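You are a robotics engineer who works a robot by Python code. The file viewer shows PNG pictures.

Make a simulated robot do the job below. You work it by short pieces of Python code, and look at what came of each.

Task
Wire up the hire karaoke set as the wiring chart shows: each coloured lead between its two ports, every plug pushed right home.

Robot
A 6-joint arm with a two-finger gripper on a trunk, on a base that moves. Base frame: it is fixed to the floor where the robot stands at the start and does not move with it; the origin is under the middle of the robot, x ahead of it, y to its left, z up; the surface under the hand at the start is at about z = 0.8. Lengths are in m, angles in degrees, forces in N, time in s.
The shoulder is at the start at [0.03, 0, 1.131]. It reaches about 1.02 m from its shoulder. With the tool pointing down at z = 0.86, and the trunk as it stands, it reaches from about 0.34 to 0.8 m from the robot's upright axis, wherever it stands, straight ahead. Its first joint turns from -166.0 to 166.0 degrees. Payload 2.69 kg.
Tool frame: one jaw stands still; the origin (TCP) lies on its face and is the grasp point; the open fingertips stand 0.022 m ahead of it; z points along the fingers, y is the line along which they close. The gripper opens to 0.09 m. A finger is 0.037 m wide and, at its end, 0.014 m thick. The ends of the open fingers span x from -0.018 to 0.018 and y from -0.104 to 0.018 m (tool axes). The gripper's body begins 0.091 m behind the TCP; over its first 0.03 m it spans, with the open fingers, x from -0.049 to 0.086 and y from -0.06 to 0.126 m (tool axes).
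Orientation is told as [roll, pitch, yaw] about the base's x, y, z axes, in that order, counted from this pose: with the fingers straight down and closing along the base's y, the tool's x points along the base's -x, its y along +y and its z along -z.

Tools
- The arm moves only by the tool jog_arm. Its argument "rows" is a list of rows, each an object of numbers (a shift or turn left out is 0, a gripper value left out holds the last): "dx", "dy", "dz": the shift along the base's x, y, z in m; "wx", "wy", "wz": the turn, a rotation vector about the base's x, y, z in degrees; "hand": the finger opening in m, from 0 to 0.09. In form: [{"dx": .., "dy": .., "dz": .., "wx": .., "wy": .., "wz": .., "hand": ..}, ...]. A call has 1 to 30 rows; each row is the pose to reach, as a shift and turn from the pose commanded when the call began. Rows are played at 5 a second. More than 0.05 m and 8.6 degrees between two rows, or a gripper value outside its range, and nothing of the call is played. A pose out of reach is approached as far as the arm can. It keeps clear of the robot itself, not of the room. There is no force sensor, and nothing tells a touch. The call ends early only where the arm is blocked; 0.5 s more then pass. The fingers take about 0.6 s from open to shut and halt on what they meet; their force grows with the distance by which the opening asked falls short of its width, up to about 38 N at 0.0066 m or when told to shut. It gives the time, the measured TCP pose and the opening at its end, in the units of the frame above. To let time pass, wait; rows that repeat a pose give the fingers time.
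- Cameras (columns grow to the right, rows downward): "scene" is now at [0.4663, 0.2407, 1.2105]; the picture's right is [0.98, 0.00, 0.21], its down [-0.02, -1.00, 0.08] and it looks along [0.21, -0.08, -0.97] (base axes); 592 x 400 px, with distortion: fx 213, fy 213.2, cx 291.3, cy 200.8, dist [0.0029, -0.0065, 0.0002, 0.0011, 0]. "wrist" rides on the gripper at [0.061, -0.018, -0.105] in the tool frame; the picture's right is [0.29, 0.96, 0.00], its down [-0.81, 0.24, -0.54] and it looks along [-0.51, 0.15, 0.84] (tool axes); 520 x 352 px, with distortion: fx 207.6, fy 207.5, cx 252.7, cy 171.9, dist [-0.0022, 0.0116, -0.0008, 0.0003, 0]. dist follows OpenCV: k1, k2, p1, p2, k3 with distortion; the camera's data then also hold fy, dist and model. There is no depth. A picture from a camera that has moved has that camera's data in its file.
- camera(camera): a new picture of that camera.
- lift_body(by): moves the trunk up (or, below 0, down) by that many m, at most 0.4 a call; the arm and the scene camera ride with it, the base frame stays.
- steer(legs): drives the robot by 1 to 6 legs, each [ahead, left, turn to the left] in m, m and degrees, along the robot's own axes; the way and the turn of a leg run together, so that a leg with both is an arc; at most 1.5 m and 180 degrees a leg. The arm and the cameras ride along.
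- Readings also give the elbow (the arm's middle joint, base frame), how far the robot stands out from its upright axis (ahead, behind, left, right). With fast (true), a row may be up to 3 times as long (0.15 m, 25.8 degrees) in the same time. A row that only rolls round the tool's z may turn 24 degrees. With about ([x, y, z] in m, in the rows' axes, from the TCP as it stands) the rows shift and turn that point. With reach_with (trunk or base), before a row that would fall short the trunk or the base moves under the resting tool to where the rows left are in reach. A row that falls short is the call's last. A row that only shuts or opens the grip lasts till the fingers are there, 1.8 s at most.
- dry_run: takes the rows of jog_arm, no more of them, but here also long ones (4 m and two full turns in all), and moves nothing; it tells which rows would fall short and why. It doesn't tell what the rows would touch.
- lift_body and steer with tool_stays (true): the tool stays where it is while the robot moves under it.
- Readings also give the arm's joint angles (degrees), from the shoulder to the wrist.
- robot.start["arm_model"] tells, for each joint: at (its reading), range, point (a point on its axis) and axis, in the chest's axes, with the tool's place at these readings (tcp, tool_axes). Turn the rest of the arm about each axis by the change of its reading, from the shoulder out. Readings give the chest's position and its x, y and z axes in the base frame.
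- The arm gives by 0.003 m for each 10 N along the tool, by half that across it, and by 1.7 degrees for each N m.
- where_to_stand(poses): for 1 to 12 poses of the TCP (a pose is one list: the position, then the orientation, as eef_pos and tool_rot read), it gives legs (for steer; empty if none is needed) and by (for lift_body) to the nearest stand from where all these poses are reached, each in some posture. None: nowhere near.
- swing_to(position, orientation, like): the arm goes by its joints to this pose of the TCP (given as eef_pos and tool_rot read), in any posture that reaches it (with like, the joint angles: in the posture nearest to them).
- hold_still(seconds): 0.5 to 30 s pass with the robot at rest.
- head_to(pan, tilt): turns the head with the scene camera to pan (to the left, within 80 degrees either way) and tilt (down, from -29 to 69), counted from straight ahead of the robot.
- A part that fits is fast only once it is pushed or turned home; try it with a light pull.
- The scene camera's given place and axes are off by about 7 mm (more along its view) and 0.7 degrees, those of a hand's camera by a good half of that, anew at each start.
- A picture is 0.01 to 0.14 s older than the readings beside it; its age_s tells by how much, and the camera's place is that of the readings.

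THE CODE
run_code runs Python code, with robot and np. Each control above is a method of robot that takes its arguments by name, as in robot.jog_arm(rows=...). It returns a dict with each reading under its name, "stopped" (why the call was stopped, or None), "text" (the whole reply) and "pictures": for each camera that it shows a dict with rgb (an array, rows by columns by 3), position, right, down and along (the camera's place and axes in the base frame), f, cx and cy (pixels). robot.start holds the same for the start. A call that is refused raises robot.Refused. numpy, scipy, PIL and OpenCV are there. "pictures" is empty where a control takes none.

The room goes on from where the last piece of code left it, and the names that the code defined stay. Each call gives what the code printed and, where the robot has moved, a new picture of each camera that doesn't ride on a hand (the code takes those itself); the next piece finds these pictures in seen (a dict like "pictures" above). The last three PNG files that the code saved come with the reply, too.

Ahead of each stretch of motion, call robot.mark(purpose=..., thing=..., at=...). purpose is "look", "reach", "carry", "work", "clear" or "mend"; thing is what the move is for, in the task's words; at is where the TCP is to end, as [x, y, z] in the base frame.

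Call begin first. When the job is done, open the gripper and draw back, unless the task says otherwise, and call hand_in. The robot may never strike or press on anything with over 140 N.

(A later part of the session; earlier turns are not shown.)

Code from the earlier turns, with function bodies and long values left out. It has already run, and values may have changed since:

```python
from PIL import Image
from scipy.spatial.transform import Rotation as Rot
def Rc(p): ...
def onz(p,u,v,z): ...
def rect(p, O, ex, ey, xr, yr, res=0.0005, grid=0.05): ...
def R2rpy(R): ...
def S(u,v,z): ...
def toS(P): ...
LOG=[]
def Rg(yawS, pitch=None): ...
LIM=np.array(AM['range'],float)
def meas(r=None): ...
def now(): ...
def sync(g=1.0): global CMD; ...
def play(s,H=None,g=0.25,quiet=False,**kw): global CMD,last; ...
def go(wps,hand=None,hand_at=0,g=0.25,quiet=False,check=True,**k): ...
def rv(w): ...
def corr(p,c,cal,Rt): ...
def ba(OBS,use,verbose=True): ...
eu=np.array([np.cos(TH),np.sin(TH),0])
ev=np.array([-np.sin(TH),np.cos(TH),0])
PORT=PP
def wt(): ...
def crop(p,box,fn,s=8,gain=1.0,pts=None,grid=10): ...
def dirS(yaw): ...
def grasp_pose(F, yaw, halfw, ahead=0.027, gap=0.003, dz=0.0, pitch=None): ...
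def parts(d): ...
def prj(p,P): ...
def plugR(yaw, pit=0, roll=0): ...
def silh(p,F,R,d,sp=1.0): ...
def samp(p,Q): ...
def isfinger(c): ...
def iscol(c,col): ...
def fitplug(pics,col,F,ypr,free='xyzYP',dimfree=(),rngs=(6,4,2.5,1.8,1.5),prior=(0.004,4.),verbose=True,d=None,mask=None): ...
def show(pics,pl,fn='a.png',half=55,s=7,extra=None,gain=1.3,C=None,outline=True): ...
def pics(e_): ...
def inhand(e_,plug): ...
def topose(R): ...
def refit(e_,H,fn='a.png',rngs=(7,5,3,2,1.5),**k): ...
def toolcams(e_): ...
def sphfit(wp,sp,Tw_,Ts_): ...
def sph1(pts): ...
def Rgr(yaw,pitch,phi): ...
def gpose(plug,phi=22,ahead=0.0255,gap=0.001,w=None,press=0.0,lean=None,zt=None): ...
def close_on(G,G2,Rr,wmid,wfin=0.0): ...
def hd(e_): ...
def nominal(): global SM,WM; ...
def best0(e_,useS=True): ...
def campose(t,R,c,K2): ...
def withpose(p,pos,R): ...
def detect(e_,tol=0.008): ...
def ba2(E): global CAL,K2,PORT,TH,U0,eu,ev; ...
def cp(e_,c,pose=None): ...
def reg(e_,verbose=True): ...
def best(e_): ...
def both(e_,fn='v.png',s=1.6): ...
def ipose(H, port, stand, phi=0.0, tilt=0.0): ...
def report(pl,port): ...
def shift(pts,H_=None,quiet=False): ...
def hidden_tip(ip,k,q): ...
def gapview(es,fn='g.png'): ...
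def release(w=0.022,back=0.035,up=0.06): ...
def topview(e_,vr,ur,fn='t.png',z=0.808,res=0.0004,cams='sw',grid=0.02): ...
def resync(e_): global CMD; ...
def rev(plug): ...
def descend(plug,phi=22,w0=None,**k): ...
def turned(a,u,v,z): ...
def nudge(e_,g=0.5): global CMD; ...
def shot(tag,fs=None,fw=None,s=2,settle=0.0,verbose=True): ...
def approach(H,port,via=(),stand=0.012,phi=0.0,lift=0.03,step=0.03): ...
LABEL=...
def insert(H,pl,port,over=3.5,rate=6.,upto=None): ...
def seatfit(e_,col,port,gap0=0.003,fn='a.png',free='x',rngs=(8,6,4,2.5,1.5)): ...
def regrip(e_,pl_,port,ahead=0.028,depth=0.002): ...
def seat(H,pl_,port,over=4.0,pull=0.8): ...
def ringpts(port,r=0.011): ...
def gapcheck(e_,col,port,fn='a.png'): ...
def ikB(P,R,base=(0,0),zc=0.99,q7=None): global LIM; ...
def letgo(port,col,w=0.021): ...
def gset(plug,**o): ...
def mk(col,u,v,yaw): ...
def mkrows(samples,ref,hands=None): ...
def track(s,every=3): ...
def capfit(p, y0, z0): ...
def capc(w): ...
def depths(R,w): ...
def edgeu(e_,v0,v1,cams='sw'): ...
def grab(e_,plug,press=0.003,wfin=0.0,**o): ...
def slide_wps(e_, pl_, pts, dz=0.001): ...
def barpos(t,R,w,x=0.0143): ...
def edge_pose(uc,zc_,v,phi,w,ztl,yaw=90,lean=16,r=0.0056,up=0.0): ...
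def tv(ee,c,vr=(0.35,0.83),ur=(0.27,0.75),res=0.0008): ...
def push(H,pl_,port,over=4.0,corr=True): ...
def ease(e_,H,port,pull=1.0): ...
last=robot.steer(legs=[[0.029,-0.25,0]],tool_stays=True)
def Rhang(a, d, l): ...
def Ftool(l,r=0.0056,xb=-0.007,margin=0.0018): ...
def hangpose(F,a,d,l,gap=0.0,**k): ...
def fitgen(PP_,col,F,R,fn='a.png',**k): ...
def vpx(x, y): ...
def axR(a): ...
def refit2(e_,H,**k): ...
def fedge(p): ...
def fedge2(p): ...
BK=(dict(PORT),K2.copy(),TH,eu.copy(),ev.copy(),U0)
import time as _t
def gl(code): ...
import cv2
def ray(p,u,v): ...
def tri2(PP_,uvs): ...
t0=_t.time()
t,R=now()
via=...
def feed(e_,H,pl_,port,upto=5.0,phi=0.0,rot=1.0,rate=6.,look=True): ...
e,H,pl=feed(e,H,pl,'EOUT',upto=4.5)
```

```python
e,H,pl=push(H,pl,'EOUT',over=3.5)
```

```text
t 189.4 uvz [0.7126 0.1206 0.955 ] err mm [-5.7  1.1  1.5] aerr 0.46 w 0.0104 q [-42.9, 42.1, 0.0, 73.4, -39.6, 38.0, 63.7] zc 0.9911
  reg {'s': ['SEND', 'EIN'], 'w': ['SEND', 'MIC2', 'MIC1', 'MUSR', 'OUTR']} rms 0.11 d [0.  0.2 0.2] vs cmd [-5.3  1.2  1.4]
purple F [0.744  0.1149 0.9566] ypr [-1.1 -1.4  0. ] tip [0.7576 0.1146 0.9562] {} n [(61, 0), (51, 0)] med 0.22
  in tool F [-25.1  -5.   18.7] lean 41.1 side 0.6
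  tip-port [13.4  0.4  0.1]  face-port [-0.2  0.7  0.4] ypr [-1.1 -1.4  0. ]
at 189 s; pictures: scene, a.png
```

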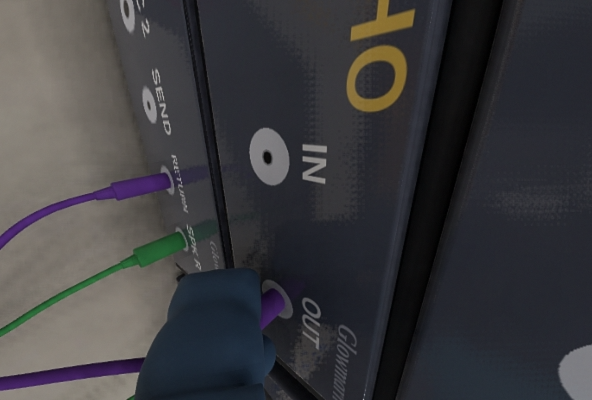

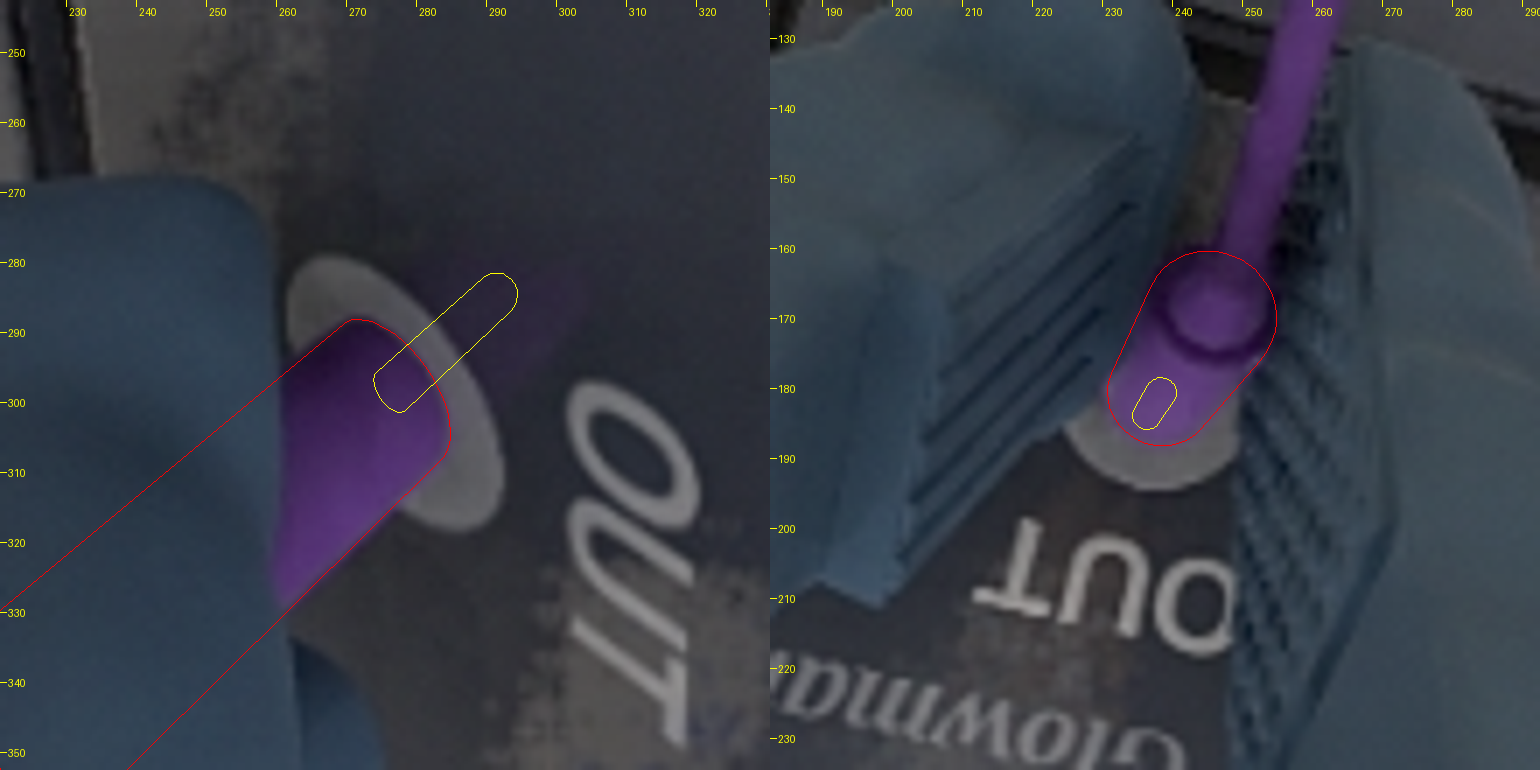

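```python
e,H,pl=ease(e,H,'EOUT',1.2)
for i in (8,9,10,11,12,13,24,25,26,27,29,30,38,39,40,41,42,43):
    x=LOG[i]; t_,R_=best(x); g_=-R_[2]
    print(i,x['tag'].ljust(16),'w',x['width'],'z %.4f'%t_[2],'cmd %.4f'%x['cmd'][0][2],'uv',toS(t_)[:2].round(3),'phi %.1f lean %.1f'%(np.degrees(np.arctan2(-g_[1],np.hypot(g_[0],g_[2]))),np.degrees(np.arctan2(g_[0],g_[2]))),'depths',(np.array(depths(R_,x['width']))*1000).round(1))
ims=[crop(LOG[i]['w'],(195,100,305,210),None,5,1.4) for i in (39,42,12)]
I=Image.new('RGB',(1650,550))
for i,m in enumerate(ims): I.paste(m,(550*i,0))
I.save('g.png')
```

```text
t 190.0 uvz [0.7125 0.1204 0.9549] err mm [0.8 0.9 1.4] aerr 0.49 w 0.0104 q [-42.9, 41.6, 0.0, 74.4, -40.1, 37.3, 64.1] zc 0.9912
  reg {'s': ['SEND', 'EIN'], 'w': ['SEND', 'MIC2', 'MIC1', 'MUSR', 'OUTR']} rms 0.11 d [ 0.2  0.5 -0.2] vs cmd [1.2 1.  1.2]
purple F [0.7441 0.1148 0.9564] ypr [-0.6 -1.7  0. ] tip [0.7577 0.1146 0.956 ] {} n [(62, 0), (54, 0)] med 0.25
  in tool F [-25.1  -5.   18.8] lean 41.6 side 0.8
  tip-port [13.4  0.4 -0.2]  face-port [-0.2  0.6  0.2] ypr [-0.6 -1.7  0. ]
8 green1 hover     w 0.0266 z 0.8833 cmd 0.8834 uv [0.538 0.601] phi -0.2 lean 17.8 depths [24.6 20.1]
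9 green1 at        w 0.0266 z 0.8289 cmd 0.8289 uv [0.546 0.598] phi -0.5 lean 17.9 depths [24.7 19.9]
10 green1 lifted    w 0.0 z 0.8771 cmd 0.8785 uv [0.546 0.599] phi -0.2 lean 17.9 depths [24.6 12.6]
11 green1 at2       w 0.0207 z 0.8284 cmd 0.8287 uv [0.546 0.592] phi 21.8 lean 12.9 depths [21.4 28.7]
12 green1 closed    w 0.0113 z 0.8239 cmd 0.8239 uv [0.546 0.592] phi 22.0 lean 12.9 depths [21.4 22.8]
13 green1 lifted    w 0.0113 z 0.9525 cmd 0.9531 uv [0.517 0.562] phi 8.1 lean 18.1 depths [24.2 19.3]
24 green2 at        w 0.0199 z 0.8283 cmd 0.8256 uv [0.649 0.175] phi 21.8 lean 3.9 depths [19.5 26.3]
25 green2 closed    w 0.0084 z 0.8243 cmd 0.8211 uv [0.649 0.175] phi 22.0 lean 3.9 depths [19.4 18.9]
26 green2 closed    w 0.0099 z 0.8235 cmd 0.8181 uv [0.65  0.176] phi 22.3 lean 4.3 depths [19.5 20.1]
27 green2 turned    w 0.0094 z 0.8288 cmd 0.8257 uv [0.575 0.15 ] phi 22.0 lean 4.6 depths [19.6 19.7]
29 green closed     w 0.0088 z 0.8250 cmd 0.8238 uv [0.566 0.139] phi 22.2 lean 16.2 depths [21.9 21.9]
30 green pre SPKR   w 0.0082 z 0.8632 cmd 0.8643 uv [0.675 0.112] phi -0.3 lean 15.5 depths [24.2 14.7]
38 purple1 hover    w 0.0145 z 0.8578 cmd 0.8585 uv [0.387 0.468] phi 25.9 lean 16.3 depths [21.2 26.9]
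39 purple closed    w 0.0035 z 0.8227 cmd 0.8209 uv [0.401 0.459] phi 25.8 lean 15.8 depths [21.1 18.9]
40 purple1 lifted   w 0.0003 z 0.8454 cmd 0.8459 uv [0.399 0.459] phi 25.8 lean 15.9 depths [21.2 16.5]
41 purple1 hoverB   w 0.014 z 0.8516 cmd 0.8518 uv [0.357 0.487] phi 18.2 lean 15.6 depths [22.5 23.8]
42 purple closed    w 0.0071 z 0.8240 cmd 0.8218 uv [0.363 0.481] phi 18.2 lean 16.0 depths [22.6 19.7]
43 purple1 slid     w 0.004 z 0.8255 cmd 0.8228 uv [0.313 0.623] phi 18.1 lean 15.7 depths [22.5 17.7]
at 190 s; pictures: scene, a.png, g.png
```

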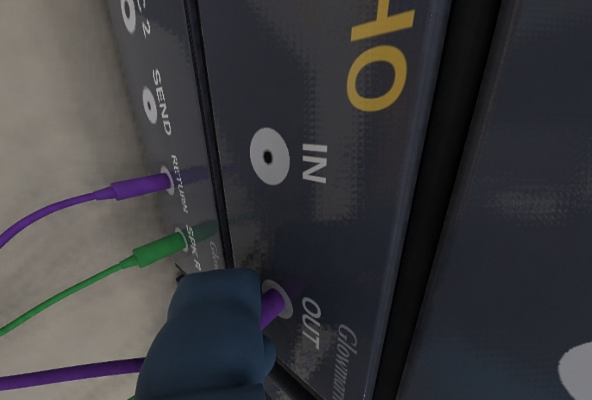

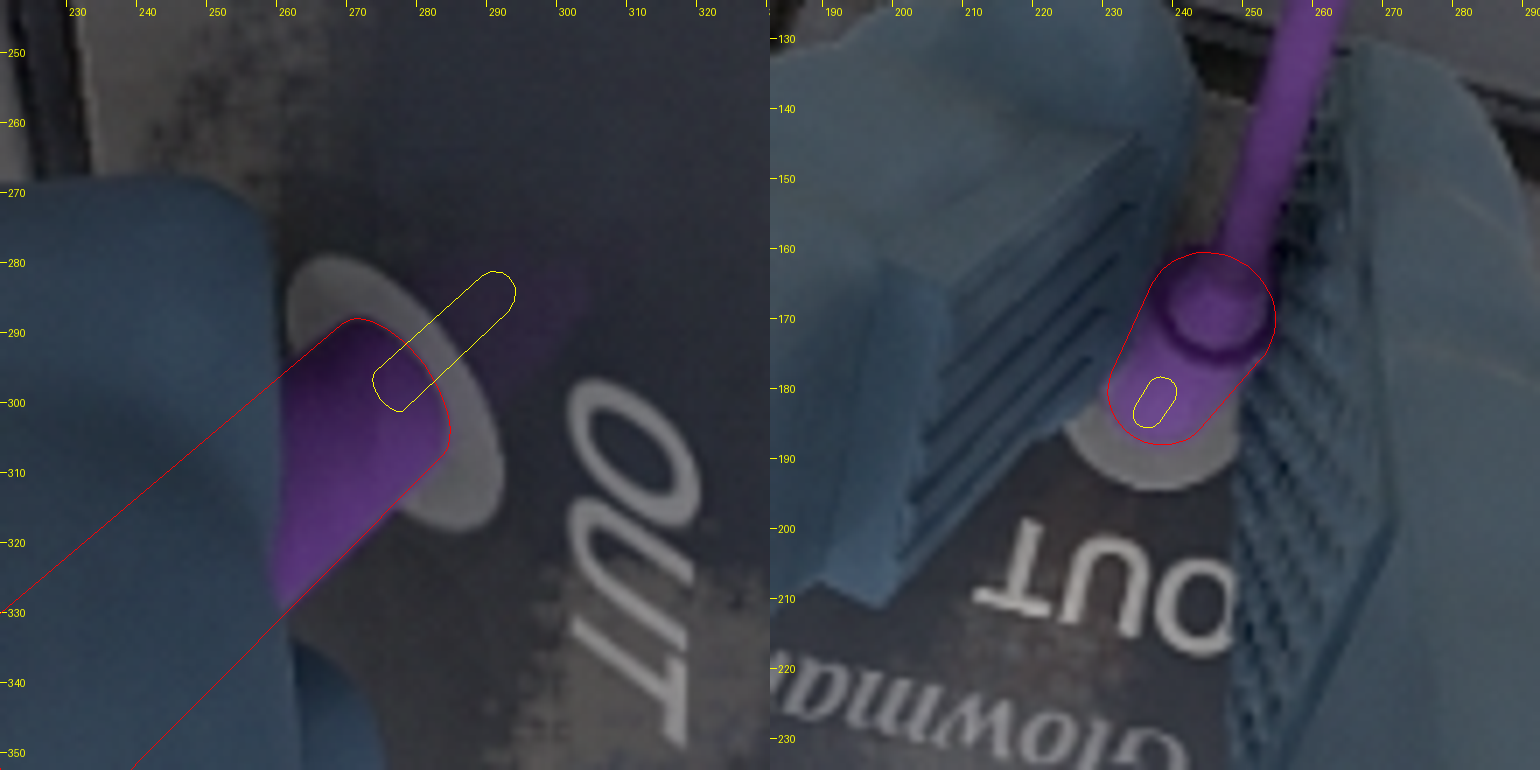

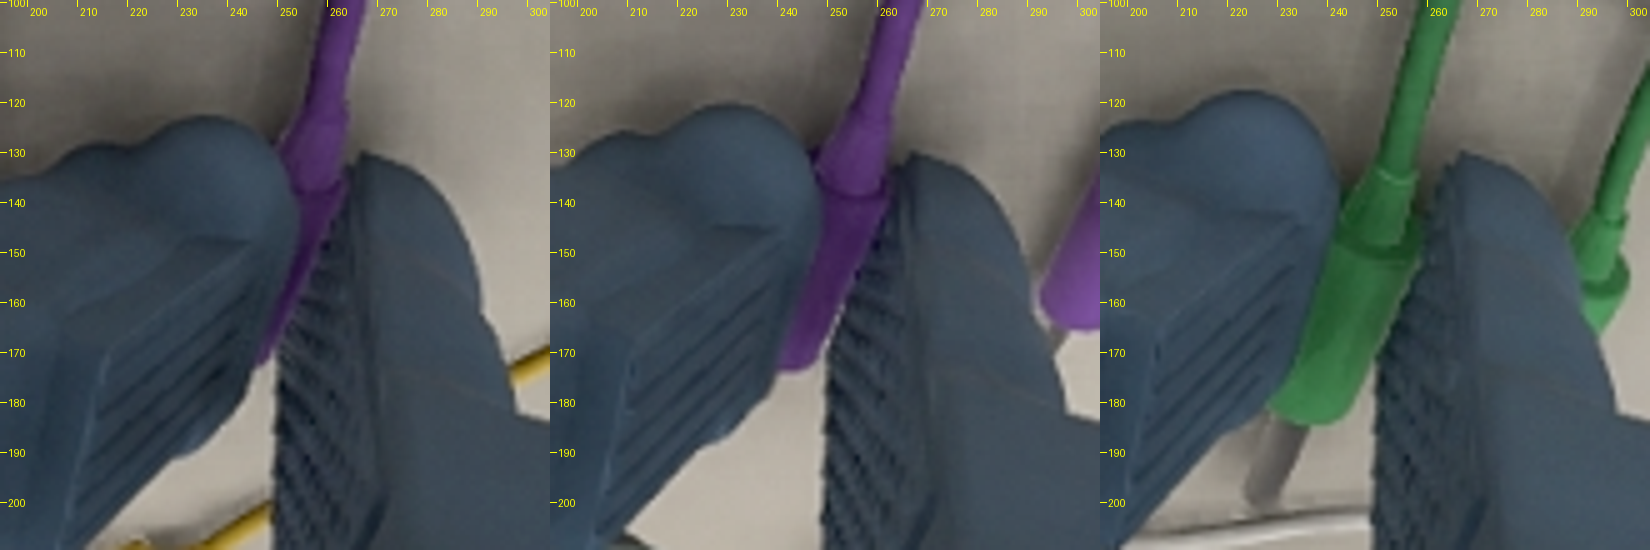

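```python
def chk(base,zc=0.99):
    print('base',base)
    T=[('black pick',gset(mk('black',0.39,-0.115,-80))[::2][0:2]),('MIC2',(S(0.72,0.264,0.855),Rg(0))),('orange pick',gset(mk('orange',0.68,-0.215,95))[::2][0:2]),
       ('red pick',gset(mk('red',0.785,-0.255,100))[::2][0:2]),('edge .05',(S(0.289,0.05,0.813),Rgr(90,16,-12))),('edge .12',(S(0.289,0.12,0.813),Rgr(90,16,-12))),('SEND',(S(0.72,0.213,0.855),Rg(0))),
       ('hang .21',(S(0.25,0.21,0.727),Rg(180,-50))),('EIN',(S(0.713,0.19,0.955),Rg(0,40))),('MICB',(S(0.713,0.16,1.05),Rg(0,40)))]
    for nm,(P_,R_) in T: print('  ',nm.ljust(12),*ikB(P_,R_,base,zc))
for b_ in [(0,-0.25),(0.06,-0.2),(0.1,-0.22)]: chk(b_)
# trunk outline from stored pictures
x=LOG[57]; p=cp(x,'w'); base=x['chest'][0]
pts=[]
for z_,col_ in ((0.70,'red'),(0.80,'yellow'),(0.90,'cyan')):
    for r_ in (0.15,0.18):
        a_=np.linspace(0.3,2.0,30); Pn=np.stack([base[0]+r_*np.cos(a_),base[1]+r_*np.sin(a_),np.full(30,z_)],1); Q=(Pn-p['position'])@Rc(p); pts.append((prj(p,Pn[Q[:,2]>0.05]),col_))
a1=crop(p,(300,0,520,250),None,3,1.3,pts,grid=0).rotate(180)
x=LOG[51]; p=cp(x,'s'); pts=[]
for z_,col_ in ((0.70,'red'),(0.80,'yellow'),(0.90,'cyan')):
    for r_ in (0.15,0.18):
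        a_=np.linspace(-1.5,1.8,40); Pn=np.stack([base[0]+r_*np.cos(a_),base[1]+r_*np.sin(a_),np.full(40,z_)],1); pts.append((prj(p,Pn),col_))
a2=crop(p,(0,0,220,250),None,3,1.3,pts,grid=0)
I=Image.new('RGB',(1320,750)); I.paste(a1,(0,0)); I.paste(a2,(660,0)); I.save('g.png')
```

```text
base (0, -0.25)
   black pick   [ -47.   16.    0.  142.  -71.   27. -171.] 0.0
   MIC2         [-46.  78.   0.  12. -10.  71.  41.] 0.127
   orange pick  [ -3.  60.   0.  55.  13.  86. -99.] 0.0
   red pick     [  -1.   80.    0.   12.   12.   97. -101.] 0.24
   edge .05     [-55.  15.   0. 143.  53.   2. -96.] 0.0
   edge .12     [-62.  20.   0. 134.  -5.   6. -32.] 0.0
   SEND         [-43.  78.   0.  12. -10.  78.  38.] 0.004
   hang .21     [-92.  48.   0. 116. -82.  50. -20.] 0.0
   EIN          [-47.  48.   0.  63. -37.  43.  62.] 0.0
   MICB         [-45.  41.   0.  60. -31.  49.  53.] 0.0
base (0.06, -0.2)
   black pick   [-47.  12.   0. 147. -57.  31. 178.] 0.167
   MIC2         [-46.  59.   0.  51. -12.  59.  45.] 0.0
   orange pick  [   1.   51.    0.   73.   12.   78. -105.] 0.0
   red pick     [   2.   81.    0.   12.   10.  108. -105.] 0.023
   edge .05     [-58.  11.   0. 147.   5.  13. -45.] 0.206
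   edge .12     [-66.  14.   0. 146. -87.   2.  55.] 0.0
   SEND         [-43.  53.   0.  63. -12.  53.  43.] 0.0
   hang .21     [-100.   46.    0.  125.  -80.   51.  -11.] 0.0
   EIN          [-47.  36.   0.  85. -45.  35.  72.] 0.0
   MICB         [-44.  29.   0.  82. -36.  42.  59.] 0.0
base (0.1, -0.22)
   black pick   [-56.  12.   0. 147. -49.  36. 180.] 0.222
   MIC2         [-50.  55.   0.  57. -13.  56.  49.] 0.0
   orange pick  [  -0.   45.    0.   84.   13.   72. -105.] 0.0
   red pick     [   1.   64.    0.   47.   10.   91. -107.] 0.0
   edge .05     [-69.  11.   0. 147. -10.  15. -20.] 0.226
   edge .12     [-75.  14.   0. 146. -83.   5.  59.] 0.0
   SEND         [-46.  49.   0.  69. -13.  50.  47.] 0.0
   hang .21     [-105.   47.    0.  121.  -72.   53.  -15.] 0.0
   EIN          [-51.  34.   0.  88. -48.  37.  78.] 0.0
   MICB         [-48.  26.   0.  86. -39.  43.  65.] 0.0
at 190 s; pictures: g.png
```

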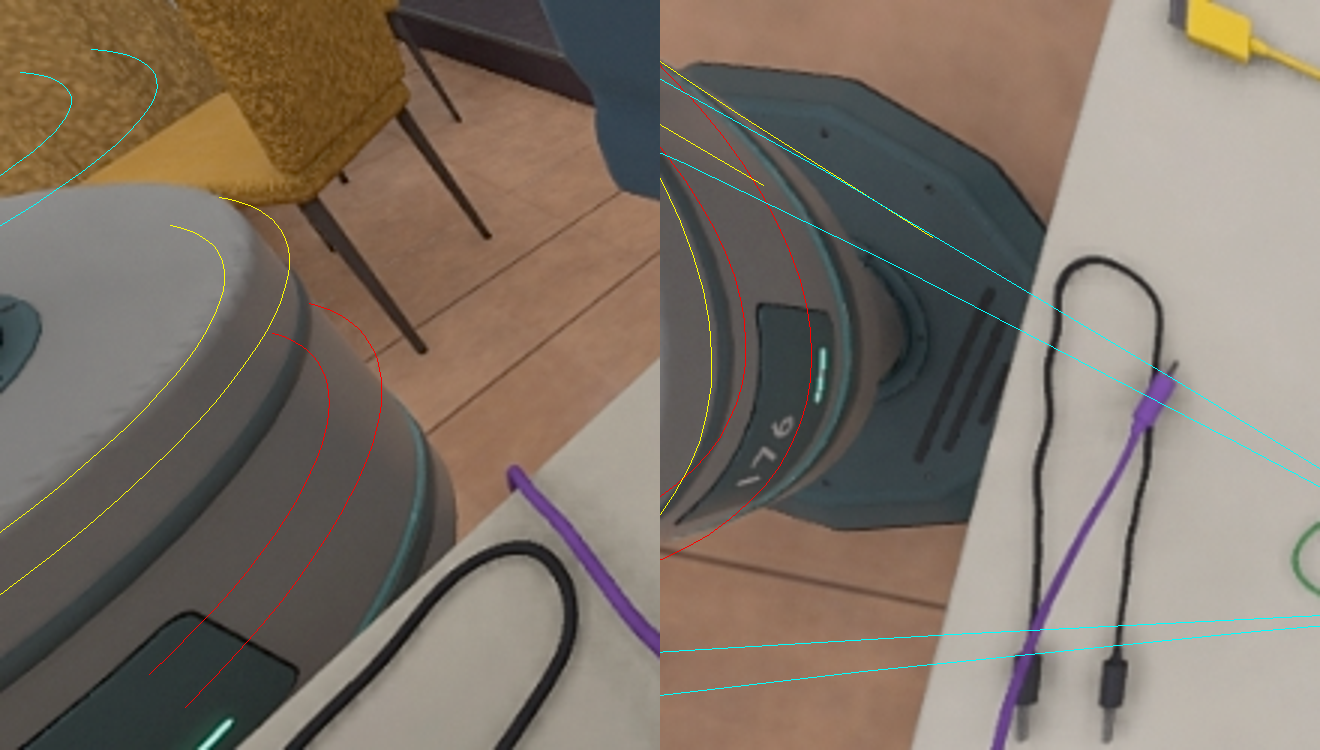

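```python
def ok(q,er): return er<0.005 and q[3]<=141 and q[3]>=22 and 14<=q[5]<=101 and abs(q[6])<=168
pk=gset(mk('orange',0.68,-0.215,95))[::2][0:2]
for bu in (0.0,0.04,0.08):
    for bv in (-0.25,-0.15,-0.05,0.05,0.12):
        for zc in (0.94,0.99):
            q,er=ikB(*pk,(bu,bv),zc)
            if not ok(q,er): print(bu,bv,zc,'pick no',q,er); continue
            good=[]
            for vF in (-0.2,-0.15,-0.1,0.1,0.15,0.2,0.25):
                r_=[ikB(S(0.291,vF-0.025,0.815),Rgr(90,16,ph),(bu,bv),zc) for ph in (18,3,-10)]
                if all(ok(*x) for x in r_): good.append((vF,int(r_[2][0][5]),int(r_[2][0][6])))
            print(bu,bv,zc,'pick J4 %d J6 %d'%(q[3],q[5]),good)
```

```text
0.0 -0.25 0.94 pick J4 52 J6 91 [(0.1, 14, -52), (0.15, 16, -41), (0.2, 19, -33), (0.25, 22, -27)]
0.0 -0.25 0.99 pick J4 55 J6 86 [(0.25, 15, -26)]
0.0 -0.15 0.94 pick J4 47 J6 95 [(0.2, 14, -52), (0.25, 16, -41)]
0.0 -0.15 0.99 pick J4 49 J6 90 []
0.0 -0.05 0.94 pick no [  12.   67.    0.   32.    8.  104. -110.] 0.0
0.0 -0.05 0.99 pick J4 36 J6 98 []
0.0 0.05 0.94 pick no [  19.   77.    0.   12.    6.  110. -116.] 0.106
0.0 0.05 0.99 pick no [  19.   80.    0.   12.    5.  107. -117.] 0.084
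0.0 0.12 0.94 pick no [  23.   76.    0.   12.    4.  104. -121.] 0.238
0.0 0.12 0.99 pick no [  23.   80.    0.   12.    4.  101. -121.] 0.215
0.04 -0.25 0.94 pick J4 67 J6 84 [(0.15, 15, -30), (0.2, 18, -24), (0.25, 21, -19)]
0.04 -0.25 0.99 pick J4 68 J6 79 [(0.25, 14, -16)]
0.04 -0.15 0.94 pick J4 62 J6 87 [(0.25, 15, -30)]
0.04 -0.15 0.99 pick J4 64 J6 83 []
0.04 -0.05 0.94 pick J4 53 J6 93 []
0.04 -0.05 0.99 pick J4 55 J6 88 []
0.04 0.05 0.94 pick no [  20.   68.    0.   31.    5.  105. -118.] 0.0
0.04 0.05 0.99 pick J4 35 J6 99 []
0.04 0.12 0.94 pick no [  24.   77.    0.   12.    3.  111. -123.] 0.096
0.04 0.12 0.99 pick no [  24.   80.    0.   12.    3.  108. -123.] 0.074
0.08 -0.25 0.94 pick J4 78 J6 79 [(0.15, 14, -17), (0.2, 17, -13), (0.25, 20, -10)]
0.08 -0.25 0.99 pick J4 80 J6 74 []
0.08 -0.15 0.94 pick J4 74 J6 82 [(0.25, 14, -17)]
0.08 -0.15 0.99 pick J4 76 J6 77 []
0.08 -0.05 0.94 pick J4 66 J6 87 []
0.08 -0.05 0.99 pick J4 68 J6 82 []
0.08 0.05 0.94 pick J4 51 J6 95 []
0.08 0.05 0.99 pick J4 53 J6 90 []
0.08 0.12 0.94 pick no [  26.   67.    0.   31.    2.  105. -125.] 0.0
0.08 0.12 0.99 pick J4 35 J6 99 []
at 190 s; pictures: none, as the robot has not moved
```

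```python
for base in [(0.04,0.05),(0.08,0.1),(0.0,-0.05),(-0.2,-0.2),(-0.15,-0.25),(0,0.27)]:
    for vF in (-0.2,-0.12):
        print(base,vF,[ikB(S(0.291,vF-0.025,0.815),Rgr(90,16,ph),base)[0].astype(int).tolist() for ph in (18,3,-10)])
print(LIM)
x=LOG[51]; rect(cp(x,'s'),[0,0,0.806],ev,eu,(0.2,-0.6),(0.9,0.22),0.0007,0.05).save('t.png')
x=LOG[6]; print(x['tag']); both(x)
```

```text
(0.04, 0.05) -0.2 [[42, 27, 0, 122, -3, 55, -134], [49, 22, 0, 128, 9, 45, -152], [55, 20, 0, 133, 26, 39, -175]]
(0.04, 0.05) -0.12 [[35, 22, 0, 132, 1, 50, -129], [41, 17, 0, 139, 13, 39, -149], [48, 14, 0, 144, 32, 34, -175]]
(0.08, 0.1) -0.2 [[50, 29, 0, 119, -7, 56, -139], [57, 25, 0, 124, 6, 47, -158], [63, 23, 0, 128, 21, 43, -179]]
(0.08, 0.1) -0.12 [[44, 23, 0, 131, -4, 50, -135], [51, 18, 0, 136, 9, 41, -155], [59, 16, 0, 140, 26, 37, -179]]
(0.0, -0.05) -0.2 [[29, 24, 0, 129, 4, 51, -126], [34, 18, 0, 136, 16, 40, -144], [40, 15, 0, 142, 35, 33, -170]]
(0.0, -0.05) -0.12 [[19, 20, 0, 136, 9, 47, -121], [23, 14, 0, 144, 22, 35, -139], [28, 13, 0, 147, 36, 32, -160]]
(-0.2, -0.2) -0.2 [[3, 36, 0, 105, 15, 61, -106], [4, 29, 0, 116, 22, 43, -117], [5, 25, 0, 125, 38, 29, -136]]
(-0.2, -0.2) -0.12 [[-6, 35, 0, 106, 19, 58, -101], [-6, 28, 0, 117, 25, 41, -110], [-6, 24, 0, 126, 40, 26, -128]]
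(-0.15, -0.25) -0.2 [[-2, 31, 0, 115, 18, 55, -105], [-2, 24, 0, 126, 26, 38, -116], [-1, 20, 0, 134, 45, 24, -138]]
(-0.15, -0.25) -0.12 [[-12, 31, 0, 115, 22, 53, -99], [-13, 24, 0, 126, 29, 35, -108], [-13, 20, 0, 134, 47, 20, -128]]
(0, 0.27) -0.2 [[53, 48, 0, 80, -7, 75, -144], [57, 44, 0, 87, 5, 65, -156], [62, 42, 0, 92, 17, 60, -170]]
(0, 0.27) -0.12 [[49, 40, 0, 96, -5, 67, -139], [54, 36, 0, 102, 6, 57, -154], [58, 34, 0, 107, 20, 52, -171]]
[[-164.  164.]
 [ -84.  118.]
 [   0.    0.]
 [   2.  147.]
 [-164.  164.]
 [-115.  115.]
 [-172.  172.]]
chart left
at 190 s; pictures: t.png, v.png
```

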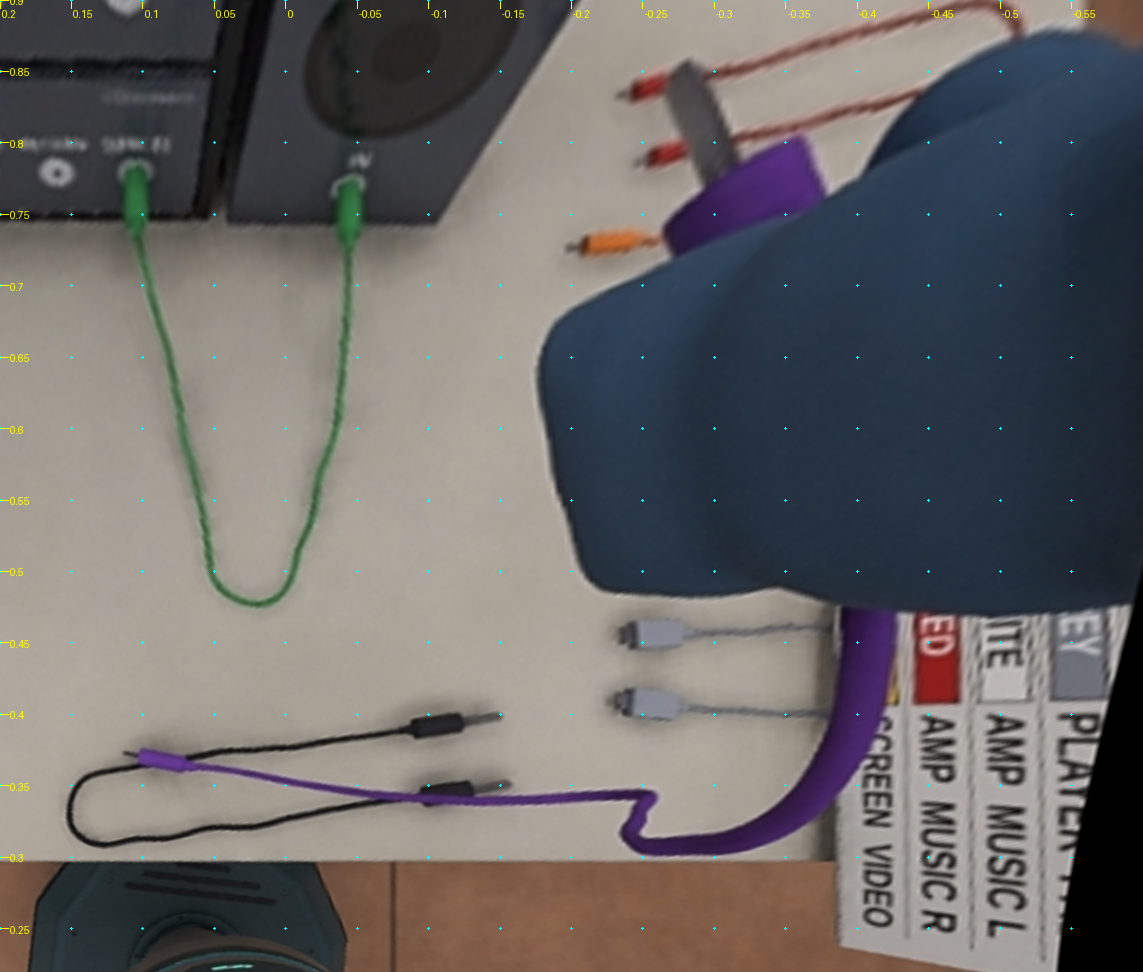

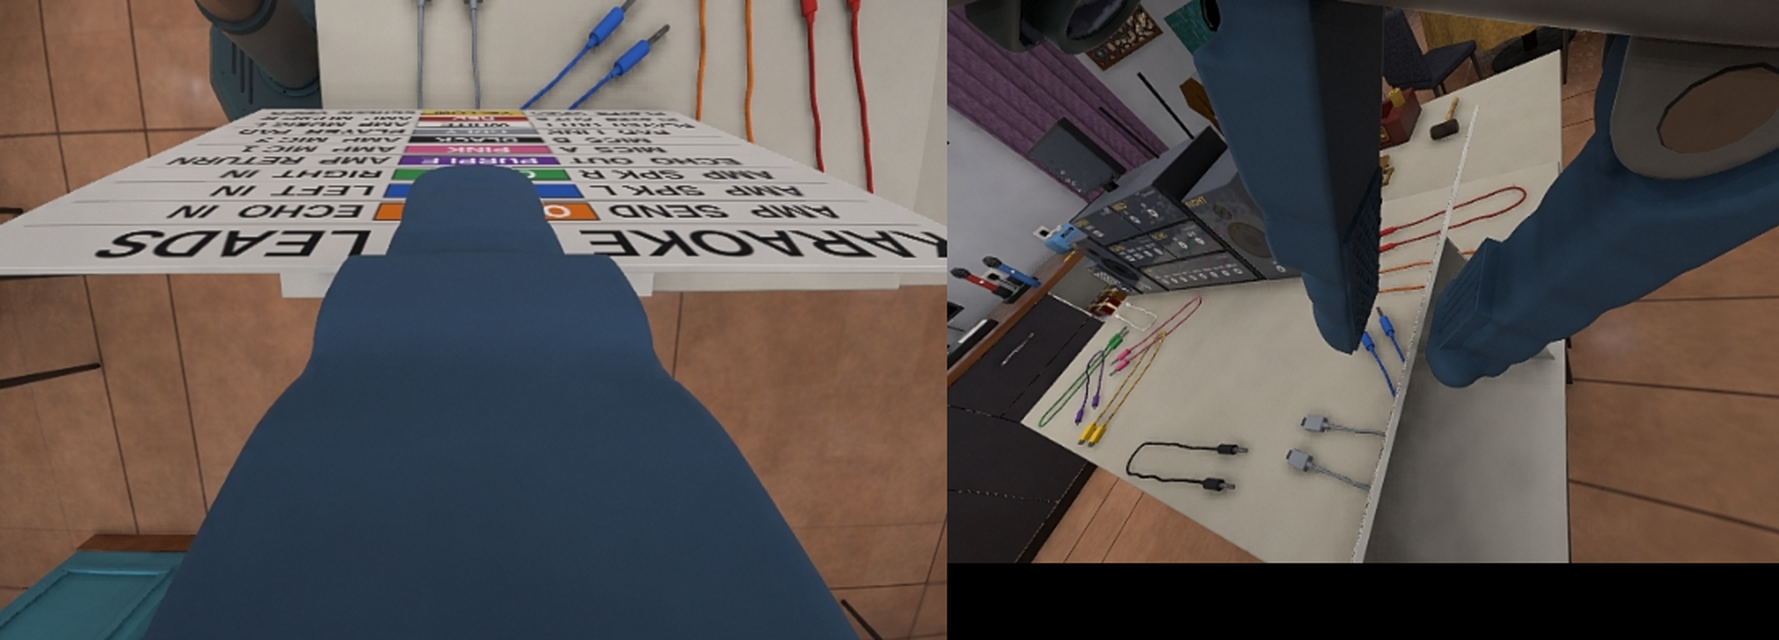

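```python
pkb=gset(mk('black',0.397,-0.123,-83))[::2][0:2]
for base in [(0,-0.256),(-0.05,-0.256),(-0.1,-0.256),(-0.15,-0.1),(-0.2,0.0),(-0.15,0.1),(-0.1,0.2),(0,0.3),(0,0.4)]:
    for zc in (0.94,0.99,1.1): print(base,zc,*ikB(*pkb,base,zc))
print(robot.where_to_stand(poses=[list(pkb[0])+list(R2rpy(pkb[1]))])['text'])
```

```text
(0, -0.256) 0.94 [-46.  10.   0. 138. -55.  33. 173.] 0.0
(0, -0.256) 0.99 [ -46.   17.    0.  140.  -68.   28. -172.] 0.0
(0, -0.256) 1.1 [ -46.   36.    0.  139. -103.   27. -132.] 0.0
(-0.05, -0.256) 0.94 [-41.  14.   0. 132. -53.  32. 167.] 0.0
(-0.05, -0.256) 0.99 [ -41.   21.    0.  133.  -66.   28. -179.] 0.0
(-0.05, -0.256) 1.1 [ -41.   37.    0.  133.  -98.   25. -143.] 0.0
(-0.1, -0.256) 0.94 [-37.  18.   0. 125. -51.  32. 160.] 0.0
(-0.1, -0.256) 0.99 [-37.  24.   0. 126. -62.  28. 173.] 0.0
(-0.1, -0.256) 1.1 [ -37.   39.    0.  126.  -92.   24. -154.] 0.0
(-0.15, -0.1) 0.94 [-15.  18.   0. 125. -53.  21. 142.] 0.0
(-0.15, -0.1) 0.99 [-15.  24.   0. 127. -72.  17. 162.] 0.0
(-0.15, -0.1) 1.1 [ -15.   39.    0.  127. -119.   19. -149.] 0.0
(-0.2, 0.0) 0.94 [ -2.  23.   0. 117. -40.  17. 117.] 0.0
(-0.2, 0.0) 0.99 [ -2.  28.   0. 119. -59.  13. 137.] 0.0
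(-0.2, 0.0) 1.1 [  -2.   42.    0.  118. -121.   13. -159.] 0.0
(-0.15, 0.1) 0.94 [ 12.  20.   0. 122. -25.  11.  92.] 0.0
(-0.15, 0.1) 0.99 [ 12.  26.   0. 124. -61.   5. 128.] 0.0
(-0.15, 0.1) 1.1 [ 12.  40.   0. 123.  22. -13.  45.] 0.0
(-0.1, 0.2) 0.94 [ 27.  20.   0. 122.  15.  10.  39.] 0.0
(-0.1, 0.2) 0.99 [ 27.  26.   0. 124.  48.   3.   6.] 0.0
(-0.1, 0.2) 1.1 [ 27.  40.   0. 124. -12. -12.  65.] 0.0
(0, 0.3) 0.94 [ 46.  19.   0. 123.  46.  16.  -8.] 0.0
(0, 0.3) 0.99 [ 46.  25.   0. 125.  71.  12. -34.] 0.0
(0, 0.3) 1.1 [ 46.  40.   0. 124. 133.  15. -97.] 0.0
(0, 0.4) 0.94 [ 52.  28.   0. 108.  38.  23.  -5.] 0.0
(0, 0.4) 0.99 [ 52.  33.   0. 110.  49.  19. -17.] 0.0
(0, 0.4) 1.1 [ 53.  45.   0. 109.  88.  14. -57.] 0.0
legs: []
by: 0.0
at 190 s; pictures: scene
```

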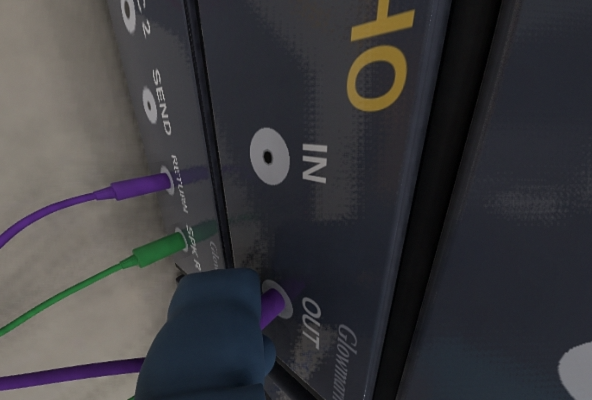

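```python
letgo('EOUT','purple',0.018)
t,R=now()
go([(t+S(-0.04,0.003,0.035),R),(S(0.57,0.08,1.03),Rgr(40,20,4))],g=0.25)
e=shot('purple done',settle=0.2); both(e)
topview(e,(0.5,-0.2),(0.76,0.25),res=0.0008,grid=0.05)
```

```text
t 194.0 uvz [0.5692 0.0802 1.0301] err mm [-0.8  0.2  0.1] aerr 0.22 w 0.0183 q [-36.6, 22.8, 0.0, 87.7, 9.5, 50.5, -14.6] zc 0.9907
  reg {'s': ['SEND', 'MIC2', 'EIN', 'OUTR', 'OUTL', 'MICB', 'MICA'], 'w': ['MIC2', 'MICB', 'MICA']} rms 0.19 d [1.7 0.8 0.4] vs cmd [1.5 1.1 0.8]
at 194 s; pictures: scene, v.png, t.png
```

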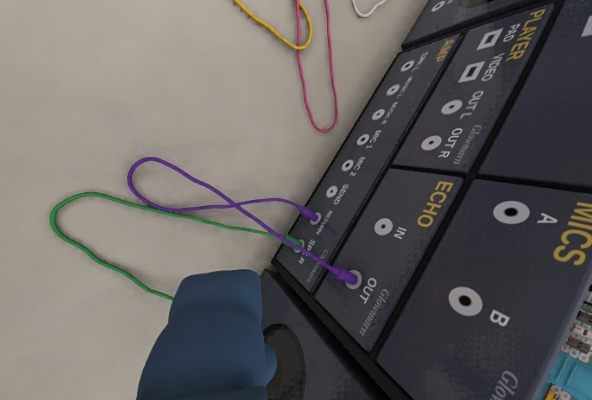

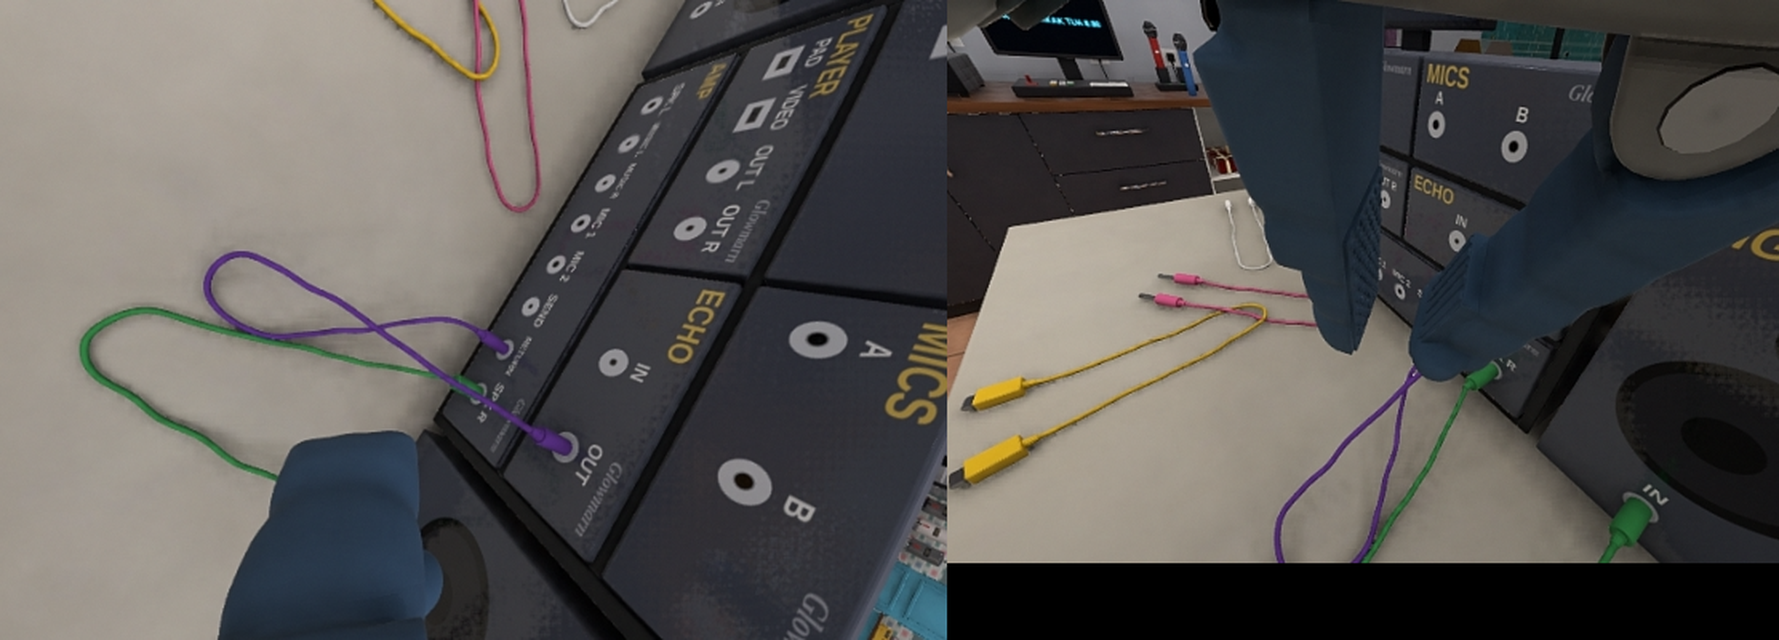

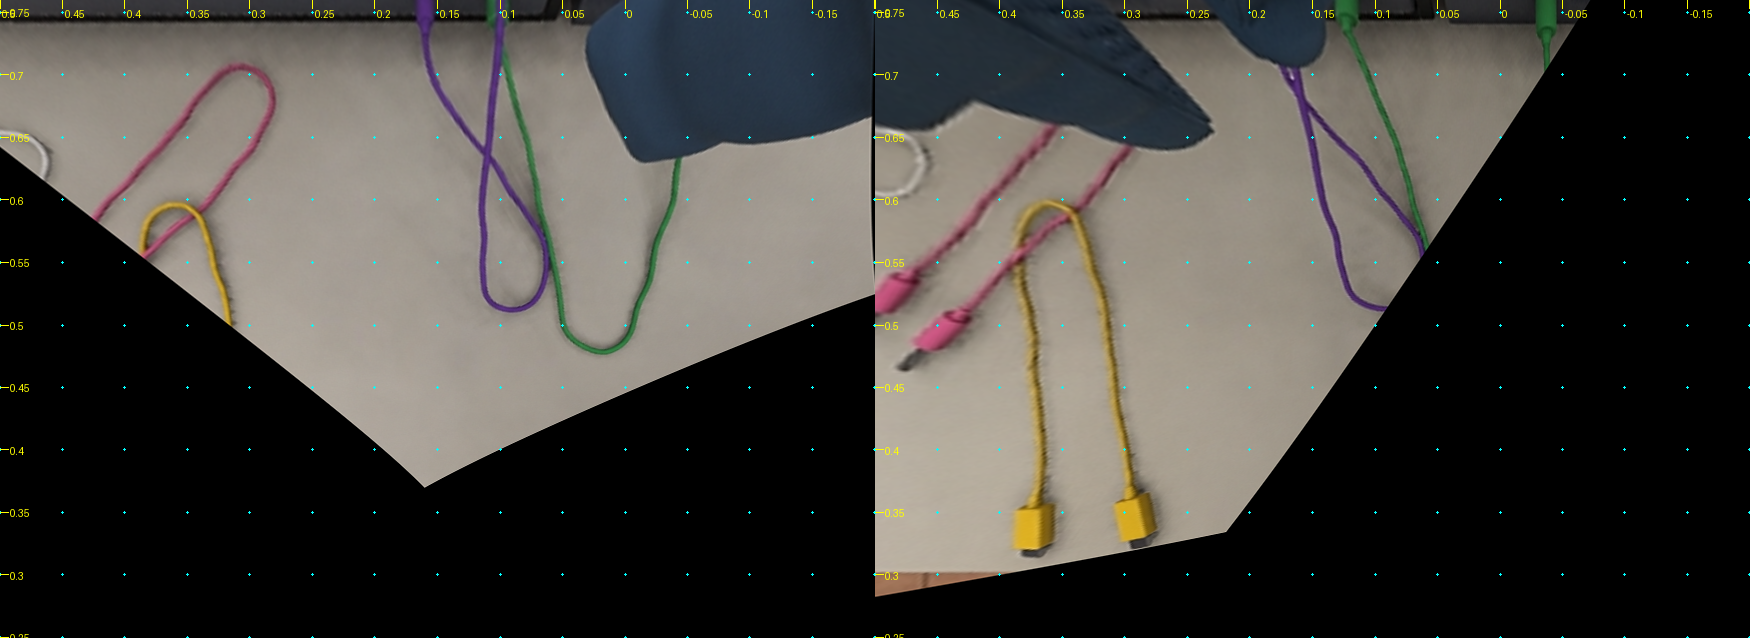

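```python
for base in [(0.02,0.42),(0.03,0.45)]:
    print(base)
    T=[('white',gset(mk('white',0.656,0.7495,77),phi=10)[::2][0:2]),('white mid',(S(0.58,0.76,0.823),Rgr(50,16,18))),('ledge',(S(0.55,0.83,0.823),Rgr(0,16,18))),('ledge2',(S(0.55,0.835,0.813),Rgr(0,16,-10))),
       ('MUSL',(S(0.72,0.413,0.855),Rg(0))),('pink',gset(mk('pink',0.512,0.502,137))[::2][0:2]),('black',pkb),('MIC2',(S(0.72,0.264,0.855),Rg(0))),('out',(S(0.33,0.42,1.32),Rg(0))),('out2',(S(0.33,0.42,1.15),Rg(0))),('out3',(S(0.33,0.26,1.15),Rg(0)))]
    for nm,(P_,R_) in T: print('  ',nm.ljust(12),*ikB(P_,R_,base))
def legto(u,v):
    x,y,h=last['robot x, y, heading']; d=S(u,v,0)[:2]-[x,y]; c,s_=np.cos(np.radians(h)),np.sin(np.radians(h)); return [[float(c*d[0]+s_*d[1]),float(-s_*d[0]+c*d[1]),0]]
print(legto(0.02,0.42))
```

```text
(0.02, 0.42)
   white        [-28.  50.   0.  74.  22.  57. -67.] 0.0
   white mid    [-31.  41.   0.  92.  34.  44. -47.] 0.0
   ledge        [-45.  37.   0. 101.  11.  19.  31.] 0.0
   ledge2       [-53.  46.   0.  84. -25.  49.  61.] 0.0
   MUSL         [-6. 39.  0. 89.  0. 36. -0.] 0.0
   pink         [ -15.   42.    0.   92.   -1.   75. -124.] 0.0
   black        [ 56.  34.   0. 108.  49.  21. -19.] 0.0
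   MIC2         [  7.  41.   0.  85.   6.  39. -18.] 0.0
   out          [ -8. -23.   0.  92.  -0.  95.   1.] 0.0
   out2         [ -8. -29.   0. 123.  -0.  70.   1.] 0.0
   out3         [ 29. -21.   0. 118.  10.  71. -38.] 0.0
(0.03, 0.45)
   white        [-26.  47.   0.  80.  23.  56. -70.] 0.0
   white mid    [-29.  39.   0.  97.  35.  43. -51.] 0.0
   ledge        [-43.  34.   0. 107.  16.  16.  25.] 0.0
   ledge2       [-52.  42.   0.  91. -26.  46.  62.] 0.0
   MUSL         [-3. 38.  0. 91.  1. 35. -4.] 0.0
   pink         [ -13.   40.    0.   95.   -3.   74. -126.] 0.0
   black        [ 58.  36.   0. 104.  45.  23. -18.] 0.0
   MIC2         [ 10.  41.   0.  85.   7.  39. -22.] 0.0
   out          [  1. -24.   0.  93.   2.  95.  -7.] 0.0
   out2         [  1. -30.   0. 124.   2.  71.  -8.] 0.0
   out3         [ 36. -20.   0. 117.  11.  71. -45.] 0.0
[[-0.061976451933477755, 0.67528860195495, 0]]
at 194 s; pictures: none, as the robot has not moved
```

```python
robot.mark(purpose='reach',thing='white lead, first plug',at=S(0.65,0.725,0.825).tolist())
last=robot.steer(legs=legto(0.01,0.42)); print(last['stopped'],last['clock'],last['robot x, y, heading'],toS(meas()[0])); sync(1.0)
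e=shot('white look',settle=0.3); both(e)
topview(e,(0.86,0.42),(0.78,0.45),res=0.0005,grid=0.05)
```

```text
None 197.7 [-0.0442, 0.3903, -0.3] [0.5724 0.7326 1.03  ]
  reg {'s': ['LINK'], 'w': ['LIN']} rms 0.31 d [-0.3  0.2  0.4] vs cmd [-0.3  0.6  0.8]
at 198 s; pictures: scene, v.png, t.png
```

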